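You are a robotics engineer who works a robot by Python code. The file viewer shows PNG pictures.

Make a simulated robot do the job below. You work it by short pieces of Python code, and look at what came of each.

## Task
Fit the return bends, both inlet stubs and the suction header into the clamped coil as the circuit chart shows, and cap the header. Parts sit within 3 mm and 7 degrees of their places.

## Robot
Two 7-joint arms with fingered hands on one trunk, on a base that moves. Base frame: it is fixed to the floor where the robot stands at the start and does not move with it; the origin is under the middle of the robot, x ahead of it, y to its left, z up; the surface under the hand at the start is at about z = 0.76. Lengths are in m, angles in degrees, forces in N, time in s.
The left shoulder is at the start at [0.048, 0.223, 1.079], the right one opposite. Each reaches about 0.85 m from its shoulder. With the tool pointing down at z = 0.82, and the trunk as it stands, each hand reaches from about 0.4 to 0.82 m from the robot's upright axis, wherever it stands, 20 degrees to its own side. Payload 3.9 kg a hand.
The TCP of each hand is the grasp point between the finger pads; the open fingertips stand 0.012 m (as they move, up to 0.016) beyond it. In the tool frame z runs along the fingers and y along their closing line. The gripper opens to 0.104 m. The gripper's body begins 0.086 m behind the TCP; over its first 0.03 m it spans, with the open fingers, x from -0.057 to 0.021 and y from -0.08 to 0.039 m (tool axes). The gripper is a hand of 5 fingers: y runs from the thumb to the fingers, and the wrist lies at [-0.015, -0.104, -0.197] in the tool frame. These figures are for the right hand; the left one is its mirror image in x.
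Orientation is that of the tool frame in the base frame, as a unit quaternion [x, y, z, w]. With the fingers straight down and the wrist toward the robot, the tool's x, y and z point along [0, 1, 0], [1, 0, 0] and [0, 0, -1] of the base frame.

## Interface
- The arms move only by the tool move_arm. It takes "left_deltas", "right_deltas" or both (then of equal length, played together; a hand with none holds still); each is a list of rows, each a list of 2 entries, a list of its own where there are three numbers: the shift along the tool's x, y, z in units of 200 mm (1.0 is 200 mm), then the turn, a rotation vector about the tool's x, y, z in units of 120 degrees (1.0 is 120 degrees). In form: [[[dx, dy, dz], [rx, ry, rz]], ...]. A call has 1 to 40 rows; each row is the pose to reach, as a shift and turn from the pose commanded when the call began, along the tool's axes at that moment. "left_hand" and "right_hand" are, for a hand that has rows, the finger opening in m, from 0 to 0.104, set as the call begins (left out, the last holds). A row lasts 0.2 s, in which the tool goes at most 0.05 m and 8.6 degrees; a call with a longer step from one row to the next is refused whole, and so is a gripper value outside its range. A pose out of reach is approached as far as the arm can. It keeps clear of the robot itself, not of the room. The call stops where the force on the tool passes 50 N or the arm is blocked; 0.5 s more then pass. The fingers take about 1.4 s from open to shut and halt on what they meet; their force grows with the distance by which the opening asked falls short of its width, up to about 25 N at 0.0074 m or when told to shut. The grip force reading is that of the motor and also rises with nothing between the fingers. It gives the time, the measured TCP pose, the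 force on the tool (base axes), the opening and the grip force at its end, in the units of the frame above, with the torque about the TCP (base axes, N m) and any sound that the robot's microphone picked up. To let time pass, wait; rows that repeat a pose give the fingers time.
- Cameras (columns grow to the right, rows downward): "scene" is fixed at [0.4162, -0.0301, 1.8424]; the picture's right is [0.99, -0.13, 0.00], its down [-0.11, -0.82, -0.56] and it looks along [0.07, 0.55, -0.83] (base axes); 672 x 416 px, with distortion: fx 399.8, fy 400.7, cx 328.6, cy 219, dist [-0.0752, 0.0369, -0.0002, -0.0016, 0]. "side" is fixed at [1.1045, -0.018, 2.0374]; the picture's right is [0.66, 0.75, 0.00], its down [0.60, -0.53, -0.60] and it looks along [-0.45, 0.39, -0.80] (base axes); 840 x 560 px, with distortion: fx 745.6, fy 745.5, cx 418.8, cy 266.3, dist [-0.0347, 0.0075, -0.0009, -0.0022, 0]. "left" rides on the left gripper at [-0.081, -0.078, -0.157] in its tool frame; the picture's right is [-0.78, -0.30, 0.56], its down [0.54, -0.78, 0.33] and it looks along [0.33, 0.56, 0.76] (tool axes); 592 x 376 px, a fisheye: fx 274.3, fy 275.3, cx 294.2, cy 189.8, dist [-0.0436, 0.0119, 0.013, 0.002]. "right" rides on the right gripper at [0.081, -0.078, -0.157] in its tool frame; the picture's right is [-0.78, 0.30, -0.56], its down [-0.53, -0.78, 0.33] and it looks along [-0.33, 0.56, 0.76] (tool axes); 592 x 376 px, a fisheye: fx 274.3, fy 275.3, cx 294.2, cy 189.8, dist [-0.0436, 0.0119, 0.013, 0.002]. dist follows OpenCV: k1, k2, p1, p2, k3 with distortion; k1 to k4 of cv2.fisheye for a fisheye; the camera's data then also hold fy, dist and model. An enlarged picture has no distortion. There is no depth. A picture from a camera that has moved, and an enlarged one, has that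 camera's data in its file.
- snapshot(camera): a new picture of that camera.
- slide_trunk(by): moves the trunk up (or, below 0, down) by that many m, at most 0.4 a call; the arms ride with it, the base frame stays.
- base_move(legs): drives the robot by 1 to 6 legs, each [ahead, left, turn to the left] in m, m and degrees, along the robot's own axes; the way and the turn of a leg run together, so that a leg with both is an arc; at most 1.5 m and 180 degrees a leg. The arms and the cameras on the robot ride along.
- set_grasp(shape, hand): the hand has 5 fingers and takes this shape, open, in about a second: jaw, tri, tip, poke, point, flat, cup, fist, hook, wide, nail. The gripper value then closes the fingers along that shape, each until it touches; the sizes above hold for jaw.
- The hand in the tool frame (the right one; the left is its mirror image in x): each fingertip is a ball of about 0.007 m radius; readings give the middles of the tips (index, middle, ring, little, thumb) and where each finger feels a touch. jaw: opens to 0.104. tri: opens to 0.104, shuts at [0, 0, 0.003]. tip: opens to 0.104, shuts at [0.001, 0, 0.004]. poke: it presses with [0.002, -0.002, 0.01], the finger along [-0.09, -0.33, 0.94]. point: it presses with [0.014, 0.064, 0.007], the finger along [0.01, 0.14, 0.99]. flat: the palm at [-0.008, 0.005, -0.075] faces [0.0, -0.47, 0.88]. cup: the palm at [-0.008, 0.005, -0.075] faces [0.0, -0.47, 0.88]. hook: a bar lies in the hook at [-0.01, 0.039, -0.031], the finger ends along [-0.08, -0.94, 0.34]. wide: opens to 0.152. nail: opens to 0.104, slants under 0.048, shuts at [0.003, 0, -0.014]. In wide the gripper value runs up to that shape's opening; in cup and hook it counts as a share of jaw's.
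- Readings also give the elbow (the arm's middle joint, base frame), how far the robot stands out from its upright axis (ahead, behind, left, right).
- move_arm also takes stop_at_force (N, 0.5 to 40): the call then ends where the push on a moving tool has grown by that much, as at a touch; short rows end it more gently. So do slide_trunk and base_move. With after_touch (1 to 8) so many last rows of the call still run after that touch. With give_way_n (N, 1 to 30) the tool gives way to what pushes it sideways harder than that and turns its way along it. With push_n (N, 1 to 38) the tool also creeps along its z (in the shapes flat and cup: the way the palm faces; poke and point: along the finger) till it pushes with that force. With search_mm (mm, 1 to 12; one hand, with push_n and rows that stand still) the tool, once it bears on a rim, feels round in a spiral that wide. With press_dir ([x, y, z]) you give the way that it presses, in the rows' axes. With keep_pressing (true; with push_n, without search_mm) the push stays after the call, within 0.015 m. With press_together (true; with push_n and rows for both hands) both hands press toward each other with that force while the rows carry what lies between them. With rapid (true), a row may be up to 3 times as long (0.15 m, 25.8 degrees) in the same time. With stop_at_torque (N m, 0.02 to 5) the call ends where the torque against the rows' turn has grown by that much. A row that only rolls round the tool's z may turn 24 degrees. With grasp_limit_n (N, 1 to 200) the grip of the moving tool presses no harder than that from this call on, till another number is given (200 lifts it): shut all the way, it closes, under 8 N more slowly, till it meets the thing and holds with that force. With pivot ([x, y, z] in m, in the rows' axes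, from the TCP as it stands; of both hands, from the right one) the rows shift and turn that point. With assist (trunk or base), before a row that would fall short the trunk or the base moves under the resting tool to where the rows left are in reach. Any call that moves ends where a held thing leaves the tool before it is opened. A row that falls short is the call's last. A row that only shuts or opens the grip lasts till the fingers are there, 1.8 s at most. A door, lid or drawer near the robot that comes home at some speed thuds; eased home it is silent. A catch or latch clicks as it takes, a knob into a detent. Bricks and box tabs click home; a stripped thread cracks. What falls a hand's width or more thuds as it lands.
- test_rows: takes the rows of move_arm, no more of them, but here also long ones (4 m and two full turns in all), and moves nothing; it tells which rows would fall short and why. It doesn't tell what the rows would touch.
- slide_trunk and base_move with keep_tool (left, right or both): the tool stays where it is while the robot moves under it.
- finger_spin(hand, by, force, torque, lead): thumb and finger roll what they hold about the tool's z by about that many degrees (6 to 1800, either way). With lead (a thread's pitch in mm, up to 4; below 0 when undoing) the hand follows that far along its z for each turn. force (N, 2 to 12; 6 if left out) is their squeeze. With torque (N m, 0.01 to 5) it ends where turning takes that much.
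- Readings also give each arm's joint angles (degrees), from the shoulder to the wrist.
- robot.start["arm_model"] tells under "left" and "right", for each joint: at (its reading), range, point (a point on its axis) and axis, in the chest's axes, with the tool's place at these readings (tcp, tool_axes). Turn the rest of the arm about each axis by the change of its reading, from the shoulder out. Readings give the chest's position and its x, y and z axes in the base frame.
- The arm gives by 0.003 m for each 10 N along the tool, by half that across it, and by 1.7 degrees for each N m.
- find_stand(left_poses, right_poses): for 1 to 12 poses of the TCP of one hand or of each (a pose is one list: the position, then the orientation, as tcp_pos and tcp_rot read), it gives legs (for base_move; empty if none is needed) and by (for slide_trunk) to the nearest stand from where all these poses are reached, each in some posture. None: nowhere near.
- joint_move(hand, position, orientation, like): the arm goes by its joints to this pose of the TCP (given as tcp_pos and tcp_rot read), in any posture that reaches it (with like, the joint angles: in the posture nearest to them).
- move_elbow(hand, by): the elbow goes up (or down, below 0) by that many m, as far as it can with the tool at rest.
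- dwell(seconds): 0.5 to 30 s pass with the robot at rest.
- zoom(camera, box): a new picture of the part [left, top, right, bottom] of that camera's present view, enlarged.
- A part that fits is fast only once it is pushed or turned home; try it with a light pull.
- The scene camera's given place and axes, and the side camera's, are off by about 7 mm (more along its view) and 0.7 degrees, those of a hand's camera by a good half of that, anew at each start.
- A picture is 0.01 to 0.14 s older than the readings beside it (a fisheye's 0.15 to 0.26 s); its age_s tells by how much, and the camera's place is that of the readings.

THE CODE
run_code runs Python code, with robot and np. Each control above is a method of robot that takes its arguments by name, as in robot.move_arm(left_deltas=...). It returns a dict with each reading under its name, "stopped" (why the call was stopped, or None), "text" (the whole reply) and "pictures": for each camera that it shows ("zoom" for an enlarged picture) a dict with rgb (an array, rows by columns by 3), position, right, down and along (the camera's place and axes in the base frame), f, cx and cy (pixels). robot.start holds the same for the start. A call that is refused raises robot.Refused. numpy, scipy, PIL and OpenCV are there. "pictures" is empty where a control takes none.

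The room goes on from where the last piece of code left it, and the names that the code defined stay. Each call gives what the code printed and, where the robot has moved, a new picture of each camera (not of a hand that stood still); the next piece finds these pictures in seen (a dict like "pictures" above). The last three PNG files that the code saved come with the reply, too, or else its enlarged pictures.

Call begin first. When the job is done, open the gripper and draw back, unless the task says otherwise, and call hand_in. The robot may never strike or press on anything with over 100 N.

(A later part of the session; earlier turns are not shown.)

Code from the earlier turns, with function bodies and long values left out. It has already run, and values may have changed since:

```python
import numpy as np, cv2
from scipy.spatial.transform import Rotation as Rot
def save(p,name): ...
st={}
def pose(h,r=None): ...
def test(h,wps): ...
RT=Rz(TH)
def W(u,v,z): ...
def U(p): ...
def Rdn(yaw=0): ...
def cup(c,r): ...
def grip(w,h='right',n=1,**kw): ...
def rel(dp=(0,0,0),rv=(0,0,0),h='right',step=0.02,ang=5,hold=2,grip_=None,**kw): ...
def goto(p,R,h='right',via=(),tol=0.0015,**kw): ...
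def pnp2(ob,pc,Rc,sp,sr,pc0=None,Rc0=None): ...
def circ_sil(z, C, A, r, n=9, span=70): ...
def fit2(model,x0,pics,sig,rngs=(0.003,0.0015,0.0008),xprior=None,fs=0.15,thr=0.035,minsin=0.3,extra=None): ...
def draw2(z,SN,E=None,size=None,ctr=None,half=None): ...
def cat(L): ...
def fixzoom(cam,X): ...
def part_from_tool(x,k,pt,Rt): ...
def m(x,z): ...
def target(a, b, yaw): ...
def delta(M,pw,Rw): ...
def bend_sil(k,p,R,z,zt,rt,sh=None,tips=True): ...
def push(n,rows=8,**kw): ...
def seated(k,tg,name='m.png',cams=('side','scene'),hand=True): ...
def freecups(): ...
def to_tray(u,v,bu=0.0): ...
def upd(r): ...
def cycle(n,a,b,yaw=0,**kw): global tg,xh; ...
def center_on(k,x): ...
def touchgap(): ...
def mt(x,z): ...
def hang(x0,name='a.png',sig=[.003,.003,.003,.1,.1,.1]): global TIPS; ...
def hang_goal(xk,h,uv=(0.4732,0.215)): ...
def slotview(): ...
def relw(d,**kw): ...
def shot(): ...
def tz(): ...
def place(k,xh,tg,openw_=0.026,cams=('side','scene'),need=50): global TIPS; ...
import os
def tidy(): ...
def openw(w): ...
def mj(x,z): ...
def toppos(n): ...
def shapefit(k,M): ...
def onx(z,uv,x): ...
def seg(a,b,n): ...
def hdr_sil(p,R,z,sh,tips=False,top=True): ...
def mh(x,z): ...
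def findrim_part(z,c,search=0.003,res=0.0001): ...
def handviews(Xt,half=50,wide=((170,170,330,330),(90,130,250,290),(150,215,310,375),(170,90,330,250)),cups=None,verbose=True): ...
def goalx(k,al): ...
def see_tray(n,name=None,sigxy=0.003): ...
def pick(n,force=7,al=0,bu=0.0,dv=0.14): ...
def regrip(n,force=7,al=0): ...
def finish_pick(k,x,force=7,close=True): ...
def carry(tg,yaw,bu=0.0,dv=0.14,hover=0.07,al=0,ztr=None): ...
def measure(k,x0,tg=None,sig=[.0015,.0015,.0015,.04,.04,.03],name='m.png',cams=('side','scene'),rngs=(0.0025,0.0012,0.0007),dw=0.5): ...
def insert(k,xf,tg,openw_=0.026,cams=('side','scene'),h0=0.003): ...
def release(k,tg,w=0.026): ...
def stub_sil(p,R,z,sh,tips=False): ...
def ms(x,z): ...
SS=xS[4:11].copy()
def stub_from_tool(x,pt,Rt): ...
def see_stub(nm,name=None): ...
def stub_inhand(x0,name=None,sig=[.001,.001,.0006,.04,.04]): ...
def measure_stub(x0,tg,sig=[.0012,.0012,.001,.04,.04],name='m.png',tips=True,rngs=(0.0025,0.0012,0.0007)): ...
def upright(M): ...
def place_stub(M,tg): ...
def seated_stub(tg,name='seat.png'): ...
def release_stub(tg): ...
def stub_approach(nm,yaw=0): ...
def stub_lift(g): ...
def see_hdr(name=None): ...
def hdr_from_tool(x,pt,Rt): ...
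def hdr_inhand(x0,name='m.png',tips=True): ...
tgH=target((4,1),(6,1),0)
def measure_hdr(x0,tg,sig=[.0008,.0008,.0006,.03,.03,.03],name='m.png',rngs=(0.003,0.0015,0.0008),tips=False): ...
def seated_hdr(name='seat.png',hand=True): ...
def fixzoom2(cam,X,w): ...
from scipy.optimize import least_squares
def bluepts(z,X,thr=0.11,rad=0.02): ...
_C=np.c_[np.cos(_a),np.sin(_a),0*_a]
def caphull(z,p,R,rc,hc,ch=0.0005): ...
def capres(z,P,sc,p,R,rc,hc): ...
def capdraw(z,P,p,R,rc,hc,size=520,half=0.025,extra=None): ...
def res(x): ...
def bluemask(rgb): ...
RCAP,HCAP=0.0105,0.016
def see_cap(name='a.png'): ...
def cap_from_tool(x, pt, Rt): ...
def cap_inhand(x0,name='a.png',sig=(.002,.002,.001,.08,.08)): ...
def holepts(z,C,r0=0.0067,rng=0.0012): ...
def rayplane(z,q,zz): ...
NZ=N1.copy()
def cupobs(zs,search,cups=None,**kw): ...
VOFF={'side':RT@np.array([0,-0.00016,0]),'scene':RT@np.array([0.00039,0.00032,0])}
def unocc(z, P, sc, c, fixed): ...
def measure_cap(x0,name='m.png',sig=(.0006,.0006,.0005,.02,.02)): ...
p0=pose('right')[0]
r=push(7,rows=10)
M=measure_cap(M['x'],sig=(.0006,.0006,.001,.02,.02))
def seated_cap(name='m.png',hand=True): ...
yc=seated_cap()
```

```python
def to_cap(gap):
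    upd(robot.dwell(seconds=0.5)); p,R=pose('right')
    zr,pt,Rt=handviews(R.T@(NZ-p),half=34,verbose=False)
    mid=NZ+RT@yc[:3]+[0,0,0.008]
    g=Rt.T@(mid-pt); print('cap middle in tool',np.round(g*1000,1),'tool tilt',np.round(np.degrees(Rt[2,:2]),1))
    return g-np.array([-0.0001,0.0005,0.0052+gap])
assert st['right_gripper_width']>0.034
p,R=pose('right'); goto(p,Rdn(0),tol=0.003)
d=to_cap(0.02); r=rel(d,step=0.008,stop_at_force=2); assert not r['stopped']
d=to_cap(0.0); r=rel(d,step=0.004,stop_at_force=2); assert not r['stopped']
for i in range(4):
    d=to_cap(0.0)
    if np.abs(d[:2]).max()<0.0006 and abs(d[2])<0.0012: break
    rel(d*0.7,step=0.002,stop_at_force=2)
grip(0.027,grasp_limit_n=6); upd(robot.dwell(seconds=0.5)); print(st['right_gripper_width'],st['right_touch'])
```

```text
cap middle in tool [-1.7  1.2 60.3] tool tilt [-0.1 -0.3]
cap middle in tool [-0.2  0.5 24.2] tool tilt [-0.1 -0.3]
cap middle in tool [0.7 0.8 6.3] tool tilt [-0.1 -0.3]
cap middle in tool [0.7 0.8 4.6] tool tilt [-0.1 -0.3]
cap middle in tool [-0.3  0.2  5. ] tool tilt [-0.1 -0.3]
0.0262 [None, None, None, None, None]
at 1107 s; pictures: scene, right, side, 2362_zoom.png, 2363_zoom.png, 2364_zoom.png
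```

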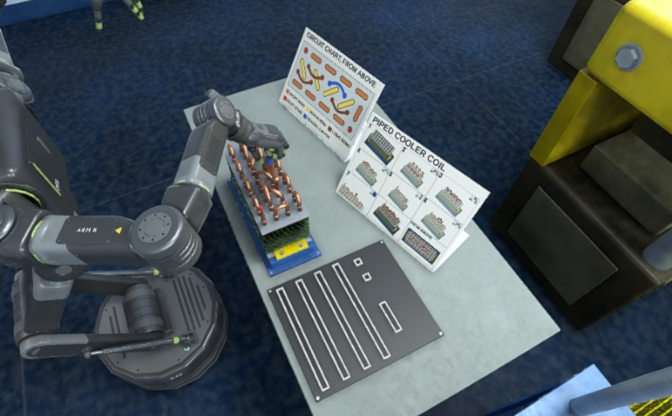

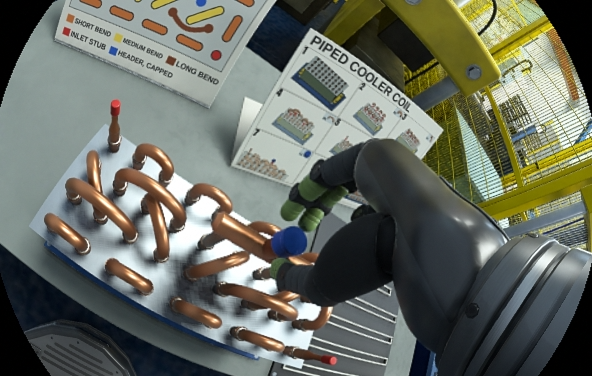

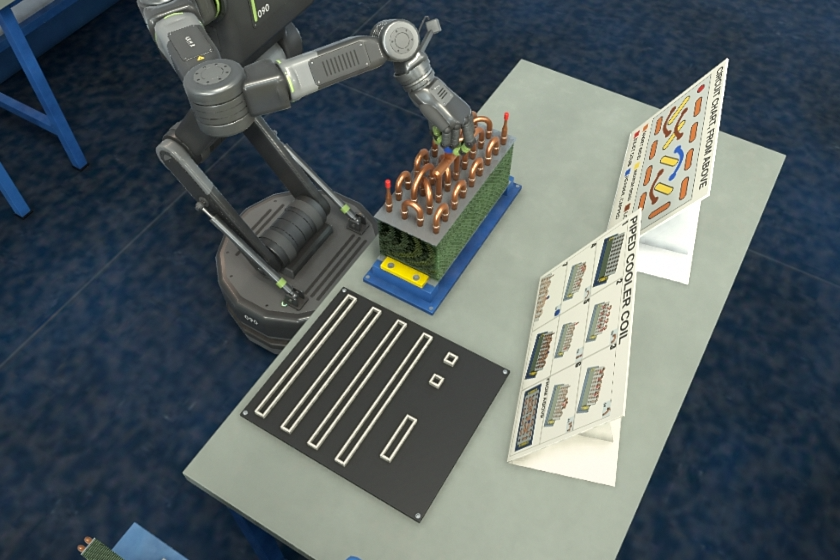

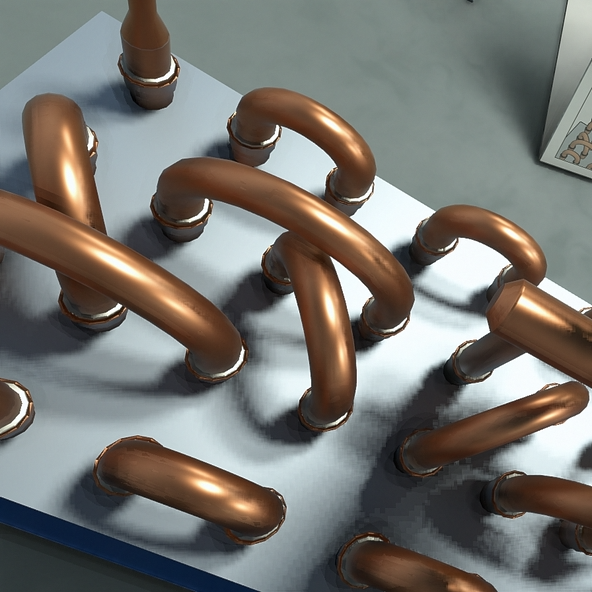

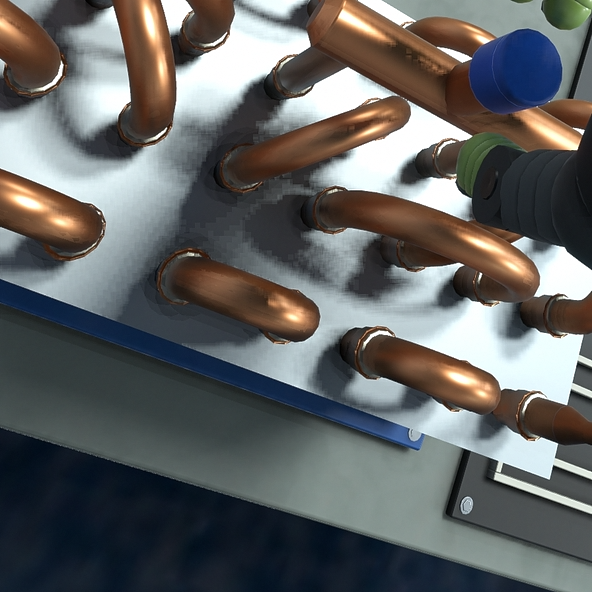

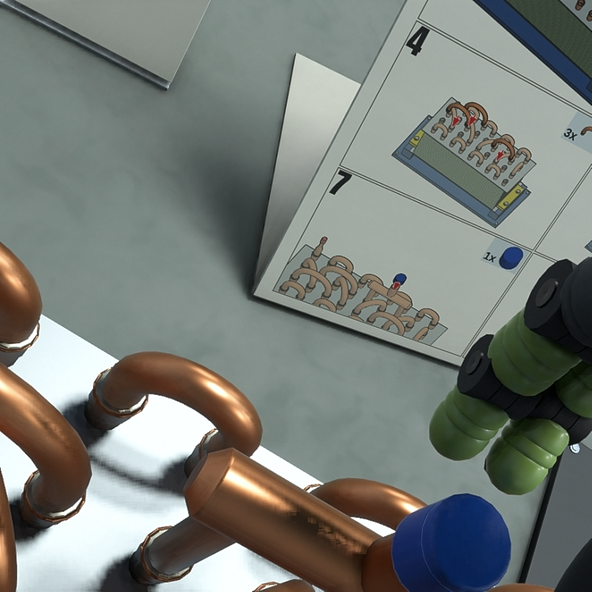

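```python
grip(0.0,grasp_limit_n=7); upd(robot.dwell(seconds=1.0)); print(st['right_grip_force'],st['right_touch'],st['right_mean force'])
za=fixzoom('side',tgH[0]+[0,0,0.05])
p0=pose('right')[0]
r=relw([0,0,0.0035],step=0.001,stop_at_force=2); upd(robot.dwell(seconds=1.0))
print(np.round(RT.T@(pose('right')[0]-p0)*1000,1),st['right_mean force'],st['right_touch'])
zb=fixzoom('side',tgH[0]+[0,0,0.05])
save(np.hstack([za['rgb'][:,200:640],zb['rgb'][:,200:640]]),'m.png'); os.remove('seat.png')
```

```text
7.2 [[0.0058, 0.0083, 0.0039], [-0.0071, 0.0085, 0.0039], None, None, [0.0004, -0.0096, 0.003]] [-0.06, -0.01, -0.2]
[-0.9 -0.6  3. ] [0.02, 0.4, -0.63] [[0.0064, 0.0081, 0.0041], [-0.0072, 0.009, 0.0047], None, None, [0.0001, -0.0096, 0.0016]]
at 1112 s; pictures: scene, right, side, m.png
```

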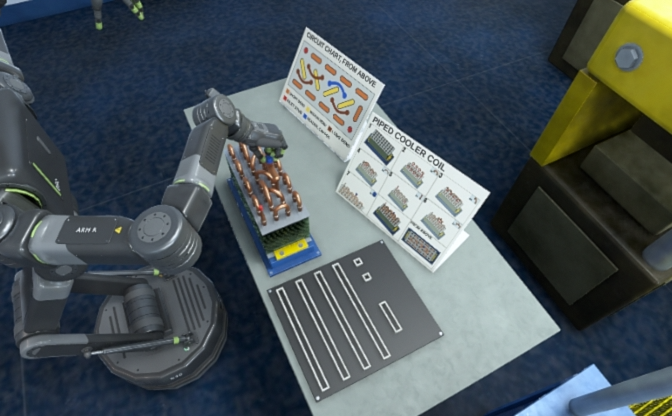

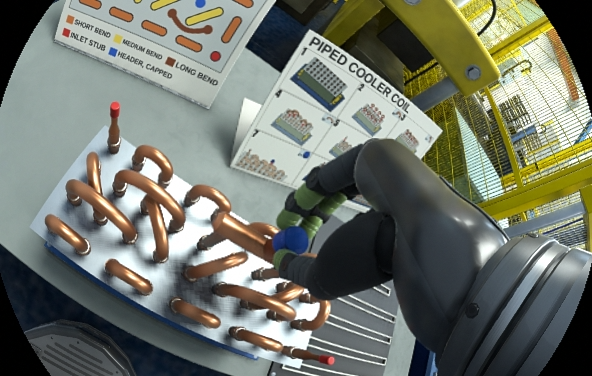

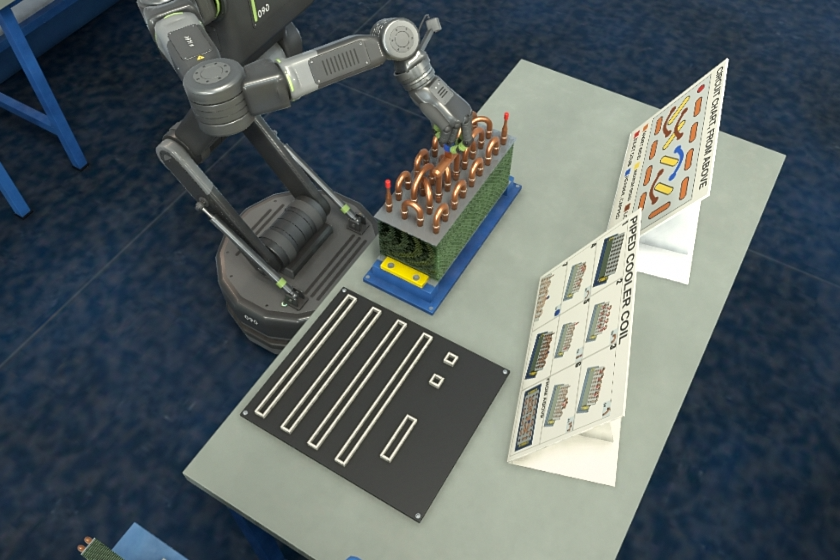

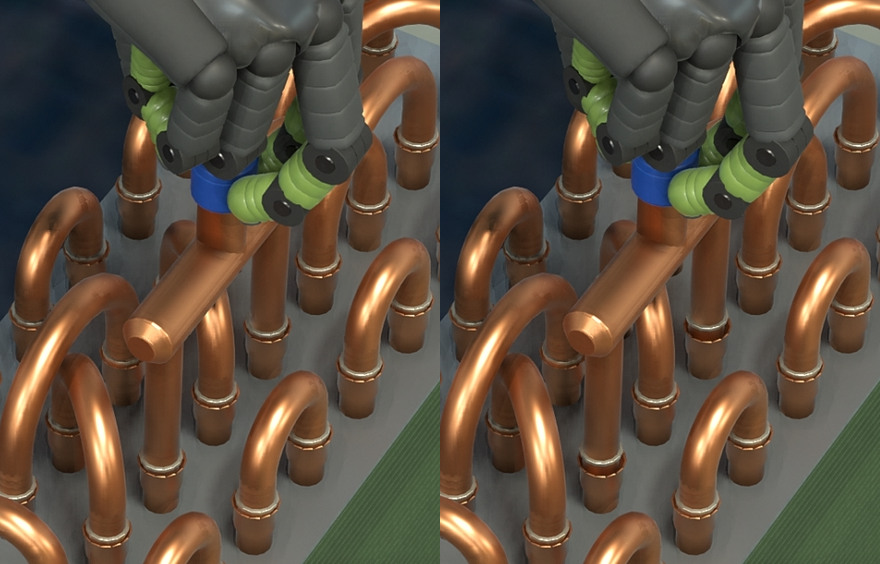

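```python
r=relw([0.0005,0.0003,-0.006],step=0.001,stop_at_force=2.5,hold=0)
M=measure_cap(np.r_[-0.0003,0.0002,0.005,0,0],sig=(.0008,.0008,.001,.03,.03))
grip(0.0,grasp_limit_n=24); upd(robot.dwell(seconds=0.8)); print(st['right_grip_force'],st['right_touch'],st['right_mean force'])
r=push(14,rows=14)
M=measure_cap(M['x']-[0,0,0.001,0,0],sig=(.0008,.0008,.0015,.02,.02))
print(st['right_grip_force'],st['right_touch'],st['right_mean force'])
```

```text
pnp n 0 33 res 0.045 0.29 tcp-reading [ 0.9 -0.3 -1.2] [-0.05  0.12  0.07]
cap in tool [-0.8  0.1  4. ] [-0.4 -1. ] [(34, 51), (60, 65), (39, 49)] | mouth-nozzle uvz hand [  2.3  -0.4 -13.1] fixed [  2.5  -0.3 -12.4] lean [-0.2  1.1]
24.1 [[0.0065, 0.0075, 0.004], [-0.0071, 0.0099, 0.0027], None, None, [-0.0014, -0.0087, 0.0018]] [0.29, 0.05, 0.92]
push 14 moved [-0.1  1.  -2.5] F [0.4, -1.5, 13.6] [0.04, -0.51, 12.45] w 0.0113 None ["right joints allow a turn about the tool's z of: [120.0, -40.0]"]
pnp n 0 33 res 0.046 0.3 tcp-reading [ 0.5 -1.  -1.2] [ 0.04 -0.02  0.1 ]
cap in tool [-1.7 -0.1  1.9] [-1.  -0.9] [(21, 32), (60, 65), (38, 44)] | mouth-nozzle uvz hand [  2.3  -0.3 -12.8] fixed [  2.7  -0.3 -12.4] lean [-1.3  0.8]
24.1 [[0.006, 0.007, 0.0029], [-0.0065, 0.0101, 0.0031], None, None, [-0.0008, -0.009, 0.0023]] [-0.08, -0.39, 13.25]
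at 1120 s; pictures: scene, right, side, m.png
```

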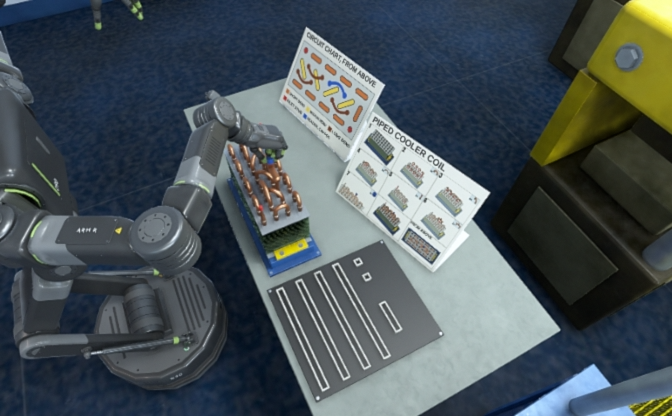

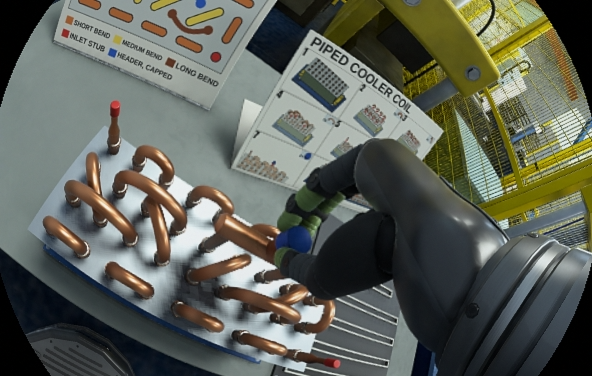

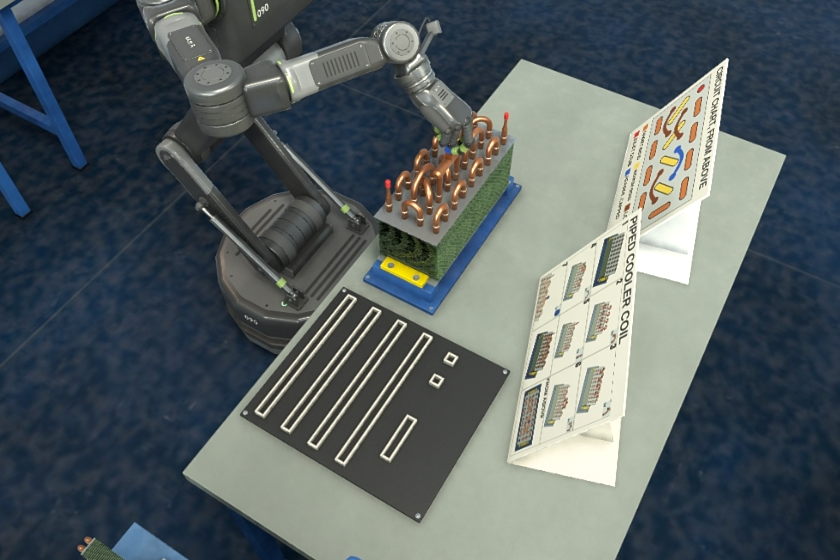

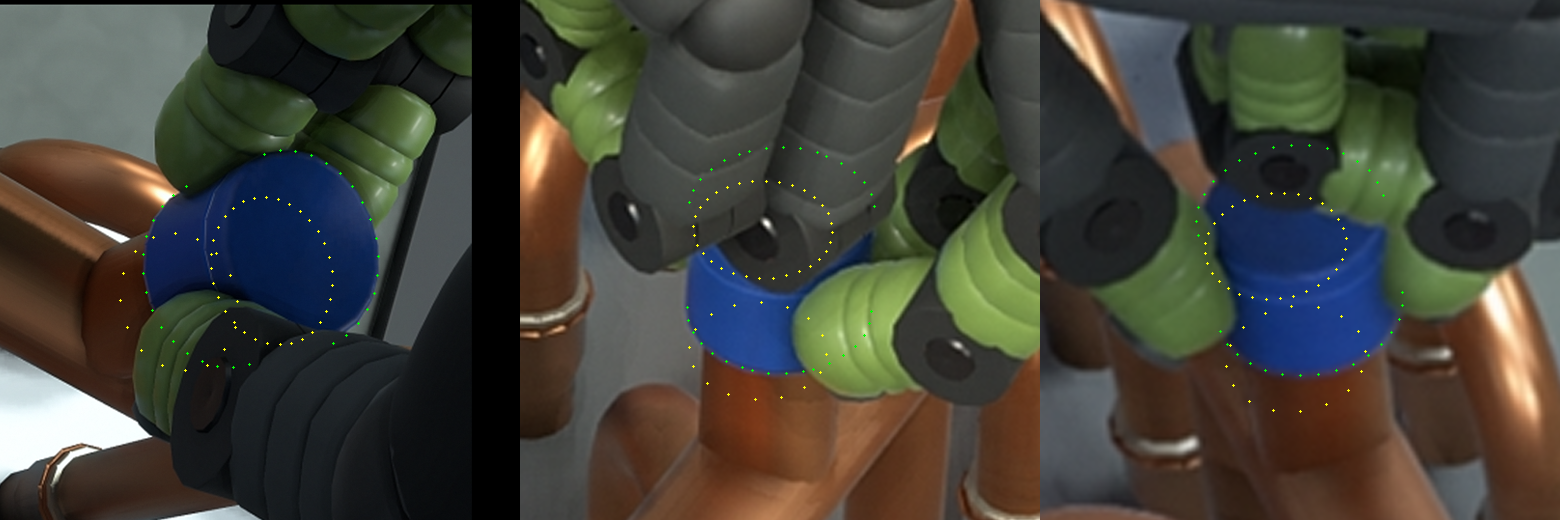

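```python
relw([-0.002,0,0.0015],step=0.001); upd(robot.dwell(seconds=0.6)); print(st['right_mean force'])
M=measure_cap(M['x'],sig=(.001,.001,.0015,.02,.02),name=None)
grip(0.025,grasp_limit_n=7); upd(robot.dwell(seconds=1.0)); print(st['right_gripper_width'],st['right_touch'],st['right_mean force'])
openw(0.038); print(st['right_touch'])
relw([0,0,0.06],step=0.01); upd(robot.dwell(seconds=1.5))
yc=seated_cap()
y,pics=seated_hdr()
```

```text
[-0.11, 0.6, 11.39]
pnp n 0 35 res 0.041 0.22 tcp-reading [ 1.3 -0.7 -1.1] [ 0.09  0.07 -0.15]
cap in tool [-1.5  0.2  2.2] [-1.5 -0.8] [(85, 103), (58, 71), (36, 42)] | mouth-nozzle uvz hand [  1.   -0.9 -13.2] fixed [  1.3  -0.7 -12.4] lean [-1.7  0.8]
0.0266 [None, None, None, None, None] [-0.15, 0.03, -0.04]
[None, None, None, None, None]
cap mouth - nozzle top uvz [  0.6  -0.6 -12.6] tilt [-1.7 -1.6] inl 395 560
hdr seated: off uvz [ 0.1  0.1 -1.1] rot uvz [-0.4 -0.2  0.3] [33, 46, 19] [23, 34, 9] 0.15
at 1130 s; pictures: scene, right, side, m.png, seat.png
```

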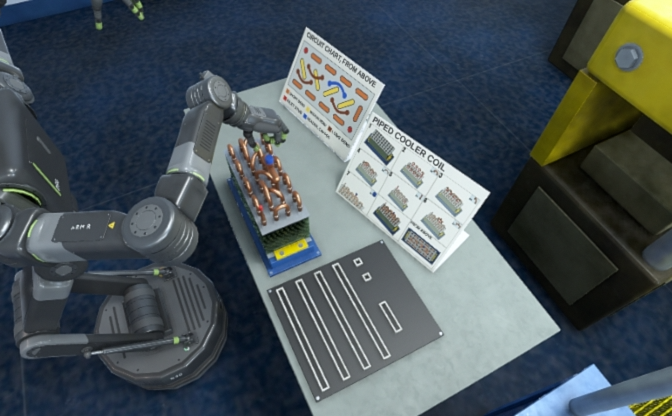

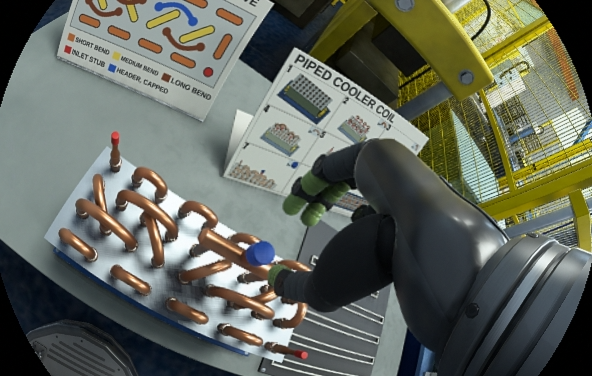

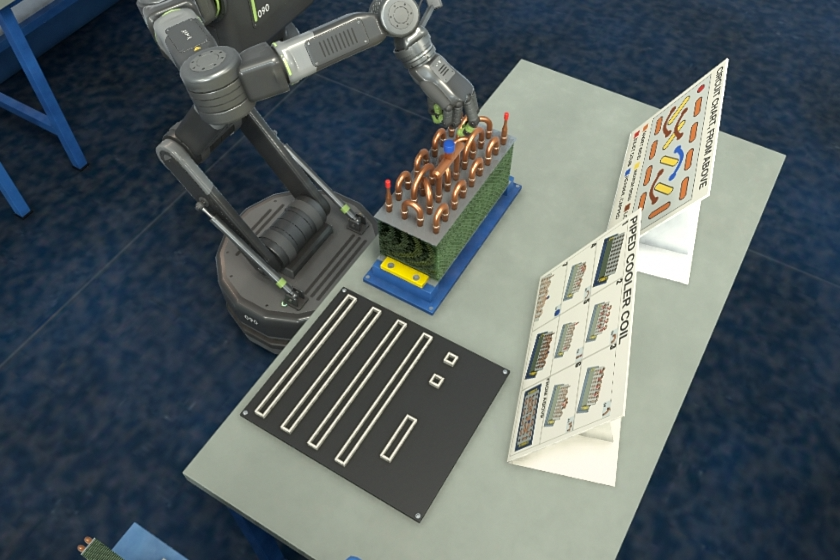

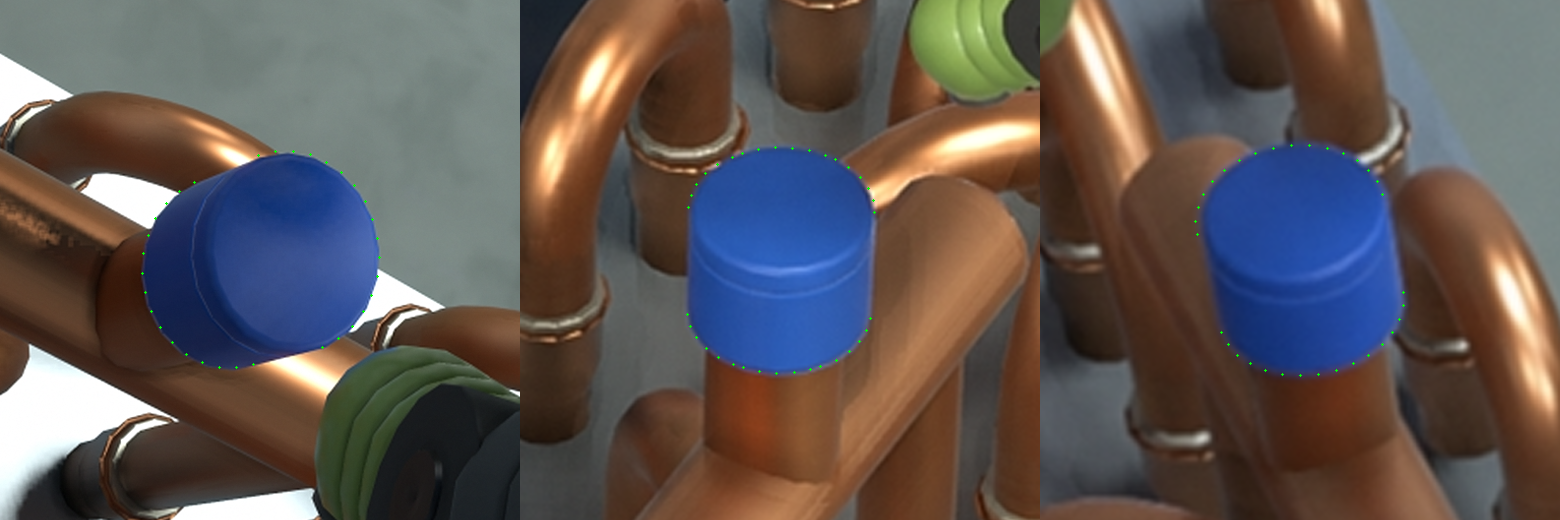

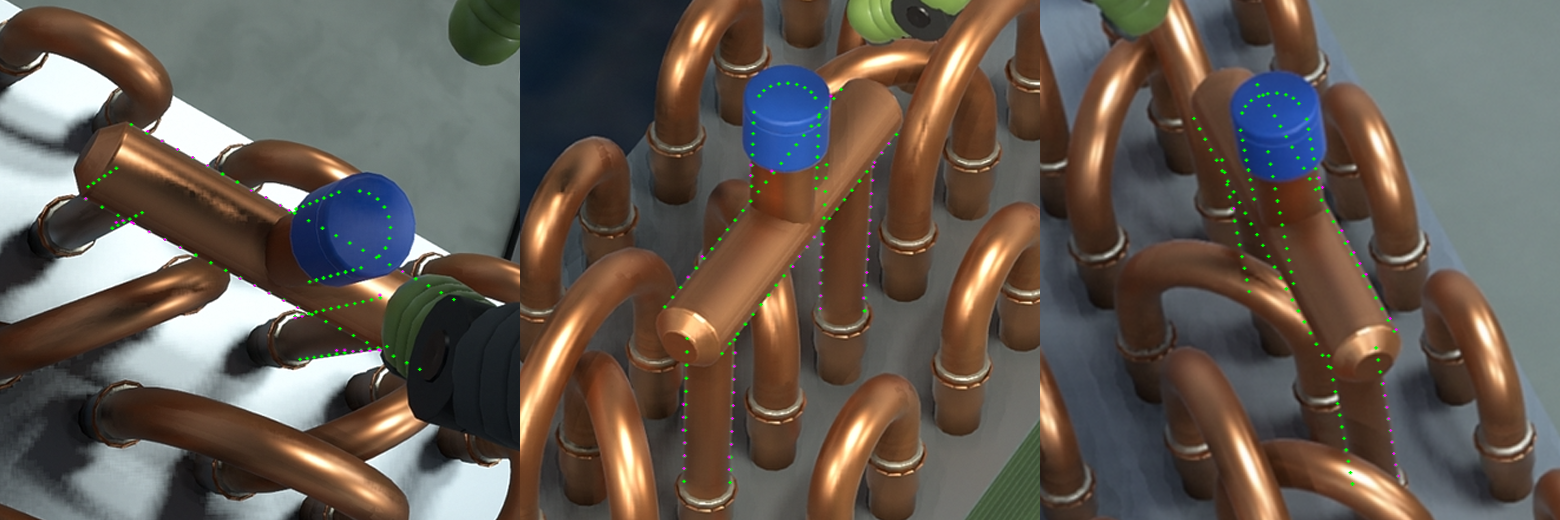

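```python
p,R=pose('right'); pu=U(p)
goto(W(pu[0]-0.02,pu[1],1.17),Rdn(0),tol=0.004)
upd(robot.set_grasp(shape='poke',hand='right')); upd(robot.dwell(seconds=1))
print(st['right_shape'],st['right_fingertips'],st['right_gripper_width'])
fd=np.array([-0.09,-0.33,0.94]); fd/=np.linalg.norm(fd)
a=np.cross(fd,[0,0,1.]); Ra=Rot.from_rotvec(a/np.linalg.norm(a)*np.arcsin(np.linalg.norm(a))).as_matrix()
RPK=Rdn(0)@Ra; print(RPK@fd)
tipc=np.array(st['right_fingertips'][0])
sb=cup(8,3); print(SS,U(sb))
wp=[(sb+[0,0,0.20]-RPK@tipc,RPK),(sb+[0,0,0.11]-RPK@tipc,RPK),(sb+[0,0,0.06]-RPK@tipc,RPK)]
print(test('right',wp))
```

```text
poke [[0.0024, 0.0009, 0.0028], [-0.0089, -0.004, -0.0475], [-0.0252, -0.0075, -0.0546], [-0.0381, -0.009, -0.0609], [0.0052, -0.003, -0.0403]] 0.0001
[-0. -0. -1.]
[0.0058 0.018  0.0031 0.032  0.048  0.0046 0.0619] [0.497  0.4385 0.9624]
every row is in reach
right fingertips at the last pose, as now bent (base frame): [[0.337, 0.569, 1.024], [0.322, 0.548, 1.069], [0.323, 0.53, 1.074], [0.323, 0.516, 1.077], [0.32, 0.563, 1.065]]
at 1134 s; pictures: scene, right, side
```

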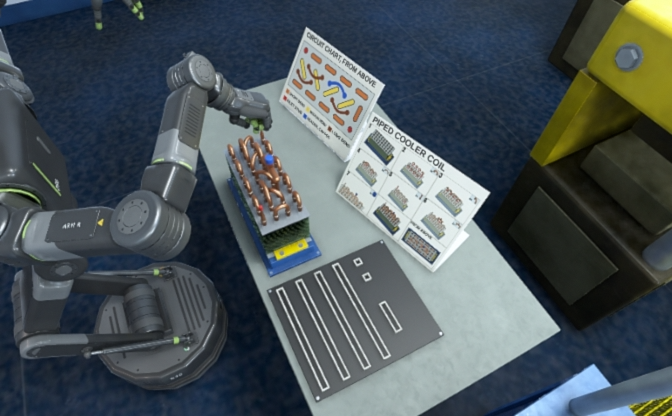

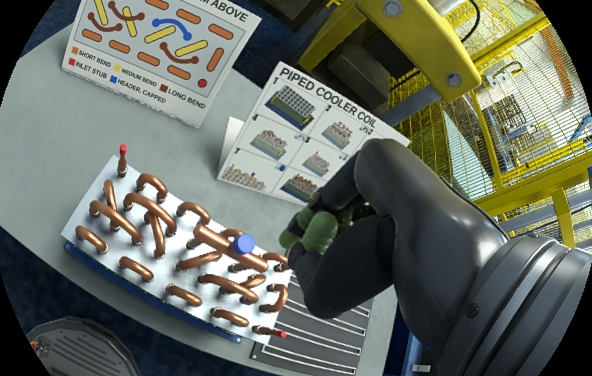

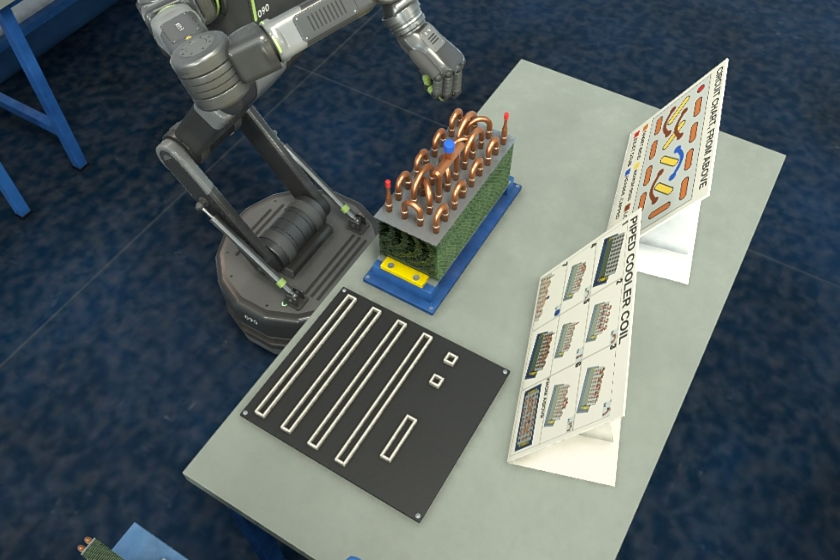

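```python
goto(sb+[0,0,0.10]-RPK@tipc,RPK,via=[wp[0]],tol=0.002)
def poke_state(sb,name='m.png'):
    upd(robot.dwell(seconds=0.6)); tc=np.mean([np.array(upd(robot.dwell(seconds=0.5))['right_fingertips'][0]) for _ in range(1)],0)
    p,R=pose('right')
    zr,pt,Rt=handviews(tc+[0,0,0.02],half=45,wide=((170,170,330,330),(90,130,250,290),(60,170,220,330),(150,215,310,375),(130,90,290,250)))
    c=pt+Rt@tc; e=RT.T@(c-sb-[0,0,0.0619]); print('tip centre - stub top uvz',np.round(e*1000,1))
    ims=[]
    for z in [zr]+[fixzoom(k,sb+[0,0,0.055]) for k in('side','scene')]:
        d=(c-z['position']); d/=np.linalg.norm(d); e1=np.cross(d,[0,0,1.]); e1/=np.linalg.norm(e1); e2=np.cross(d,e1)
        ring=c+0.007*(_C[::2,:1]*e1+_C[::2,1:2]*e2)
        ims.append(capdraw(z,None,sb+[0,0,0.048],np.eye(3),0.0046,0.0139,size=520,half=0.035,extra=ring))
    save(np.hstack(ims),name); return e
os.remove('seat.png')
e=poke_state(sb)
relw(-e+[0,0,0.015],step=0.005,stop_at_force=2)
e=poke_state(sb)
```

```text
pnp n 0 45 res 0.068 0.27 tcp-reading [ 1.3 -0.7 -0.1] [ 0.11 -0.05  0.05]
tip centre - stub top uvz [ 0.6 -1.5 36.5]
pnp n 0 40 res 0.038 0.27 tcp-reading [ 1.5 -0.6 -0.1] [ 0.11 -0.02  0.03]
tip centre - stub top uvz [ 2.  -1.6 14.2]
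at 1141 s; pictures: scene, right, side, m.png
```

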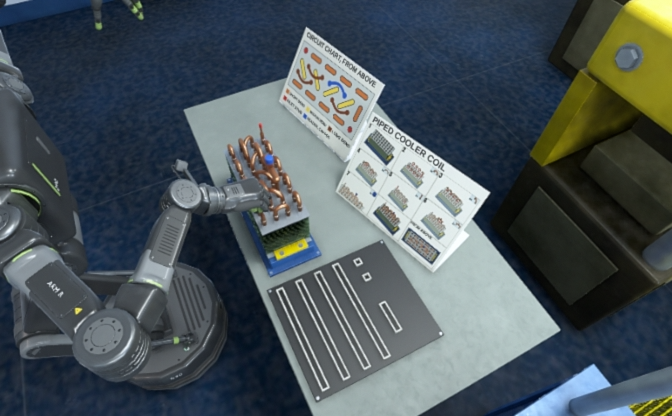

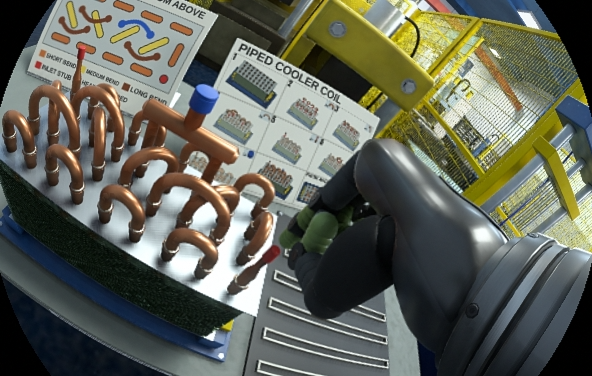

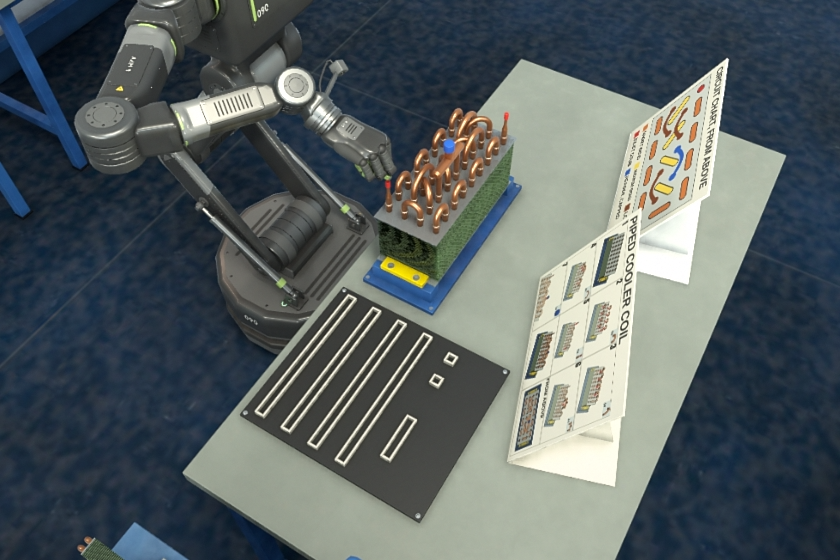

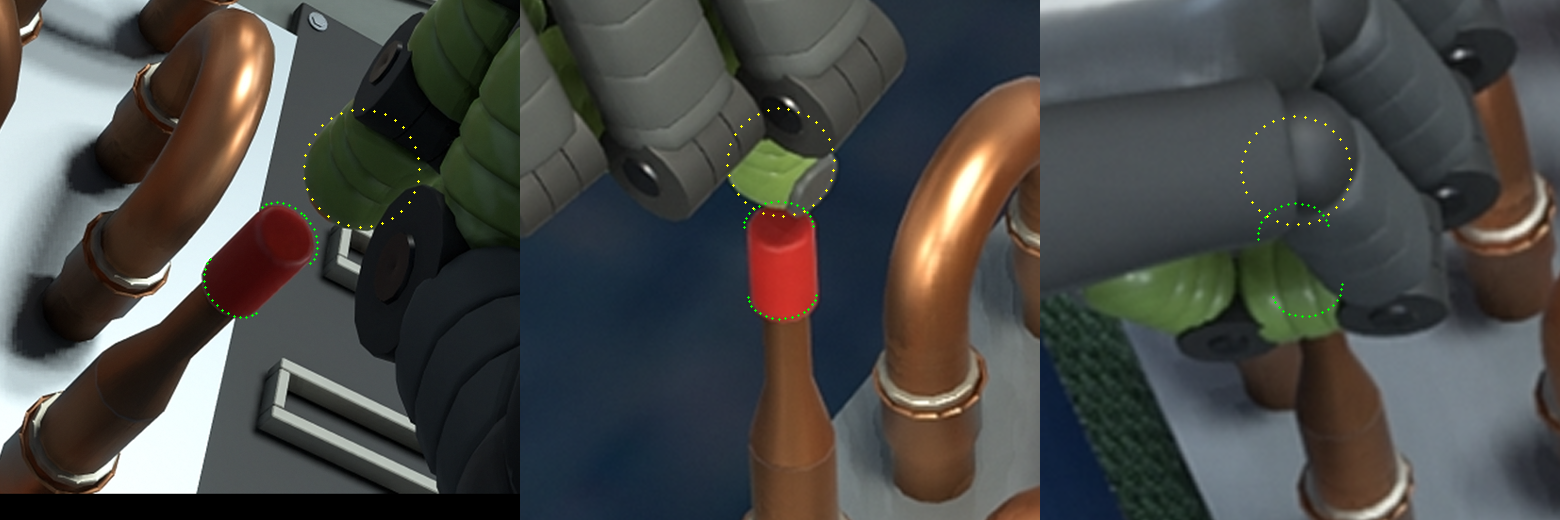

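```python
for i in range(5):
    if np.hypot(*e[:2])<0.001: break
    relw((-e+[0,0,0.011])*0.7,step=0.002,stop_at_force=2); e=poke_state(sb)
r=relw([0,0,-(e[2]-0.007+0.004)],step=0.0015,stop_at_force=2,hold=0)
e=poke_state(sb); print(st['right_touch'],st['right_mean force'])
```

```text
pnp n 0 41 res 0.052 0.3 tcp-reading [ 1.6 -0.2 -1. ] [ 0.12 -0.    0.05]
tip centre - stub top uvz [ 1.  -0.2 12.1]
pnp n 0 41 res 0.052 0.28 tcp-reading [ 1.1 -0.6 -1.7] [0.11 0.02 0.05]
tip centre - stub top uvz [ 0.1 -0.7 11.7]
STOP stopped in row 6 (right hand): the force on the tool changed by as much as was asked; the commanded pose now lies on the row's line, as far along as the tool got
pnp n 0 34 res 0.049 0.27 tcp-reading [ 0.6 -0.1 -0.1] [0.02 0.03 0.04]
tip centre - stub top uvz [-1.  -0.8  5.4]
[[0.0013, -0.0014, 0.0091], None, None, None, None] [-0.26, 0.2, 1.76]
at 1148 s; pictures: scene, right, side, m.png
```

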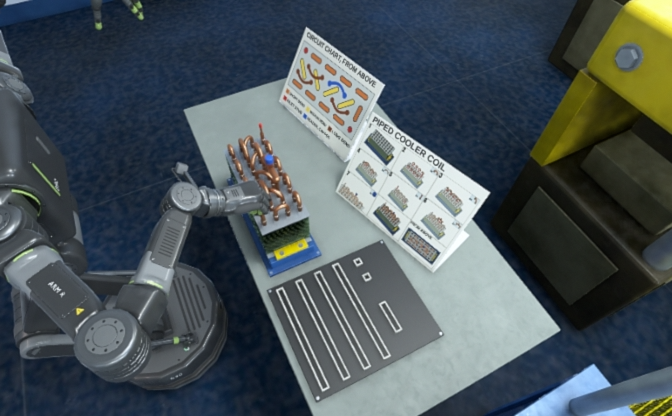

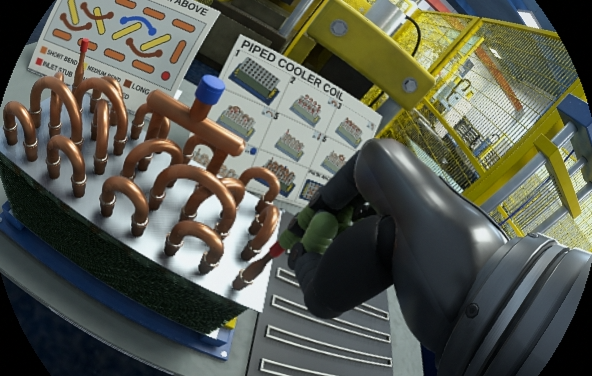

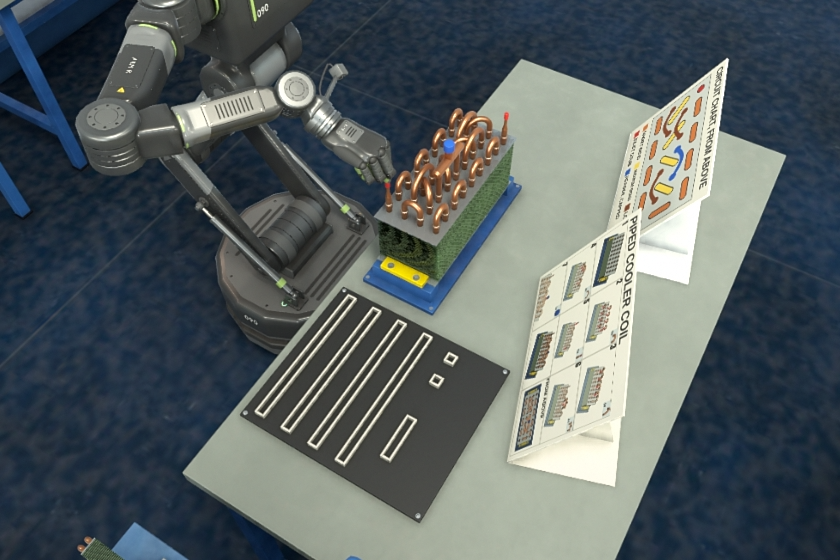

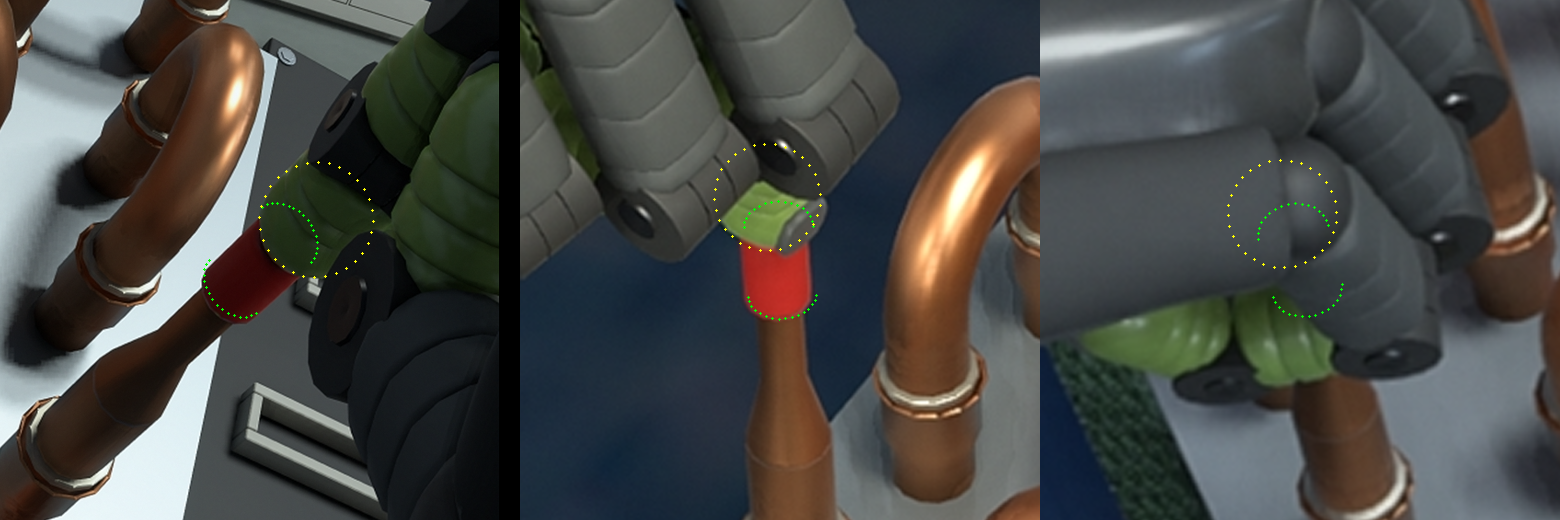

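```python
r=push(12,rows=14); e=poke_state(sb,name='in.png'); print(st['right_touch'],st['right_mean force'])
upd(robot.dwell(seconds=2))
relw([0,0,0.008],step=0.001); upd(robot.dwell(seconds=1)); print(st['right_touch'],st['right_mean force'])
relw([0,0,0.05],step=0.01); upd(robot.dwell(seconds=1.5))
os.remove('m.png')
ys=seated_stub(sb)
```

```text
push 12 moved [-0.1  1.2 -1. ] F [0.4, -0.5, 12.9] [0.54, -0.21, 10.59] w 0.0001 None ["right joints allow a turn about the tool's z of: [310.0, -40.0]"]
pnp n 0 32 res 0.048 0.26 tcp-reading [ 1.4 -0.5 -0.6] [ 0.07  0.09 -0.01]
tip centre - stub top uvz [-8.6  1.9  4.7]
[[0.0027, -0.008, 0.005], None, None, None, None] [1.56, -0.17, 11.65]
[[0.0025, -0.007, 0.0062], None, None, None, None] [0.14, -0.12, 0.38]
stub seated: off [-1.6  0.7  5. ] tilt [ 4.3 -4.1] [51, 26] [50, 14]
at 1161 s; pictures: scene, right, side, in.png, seat.png
```

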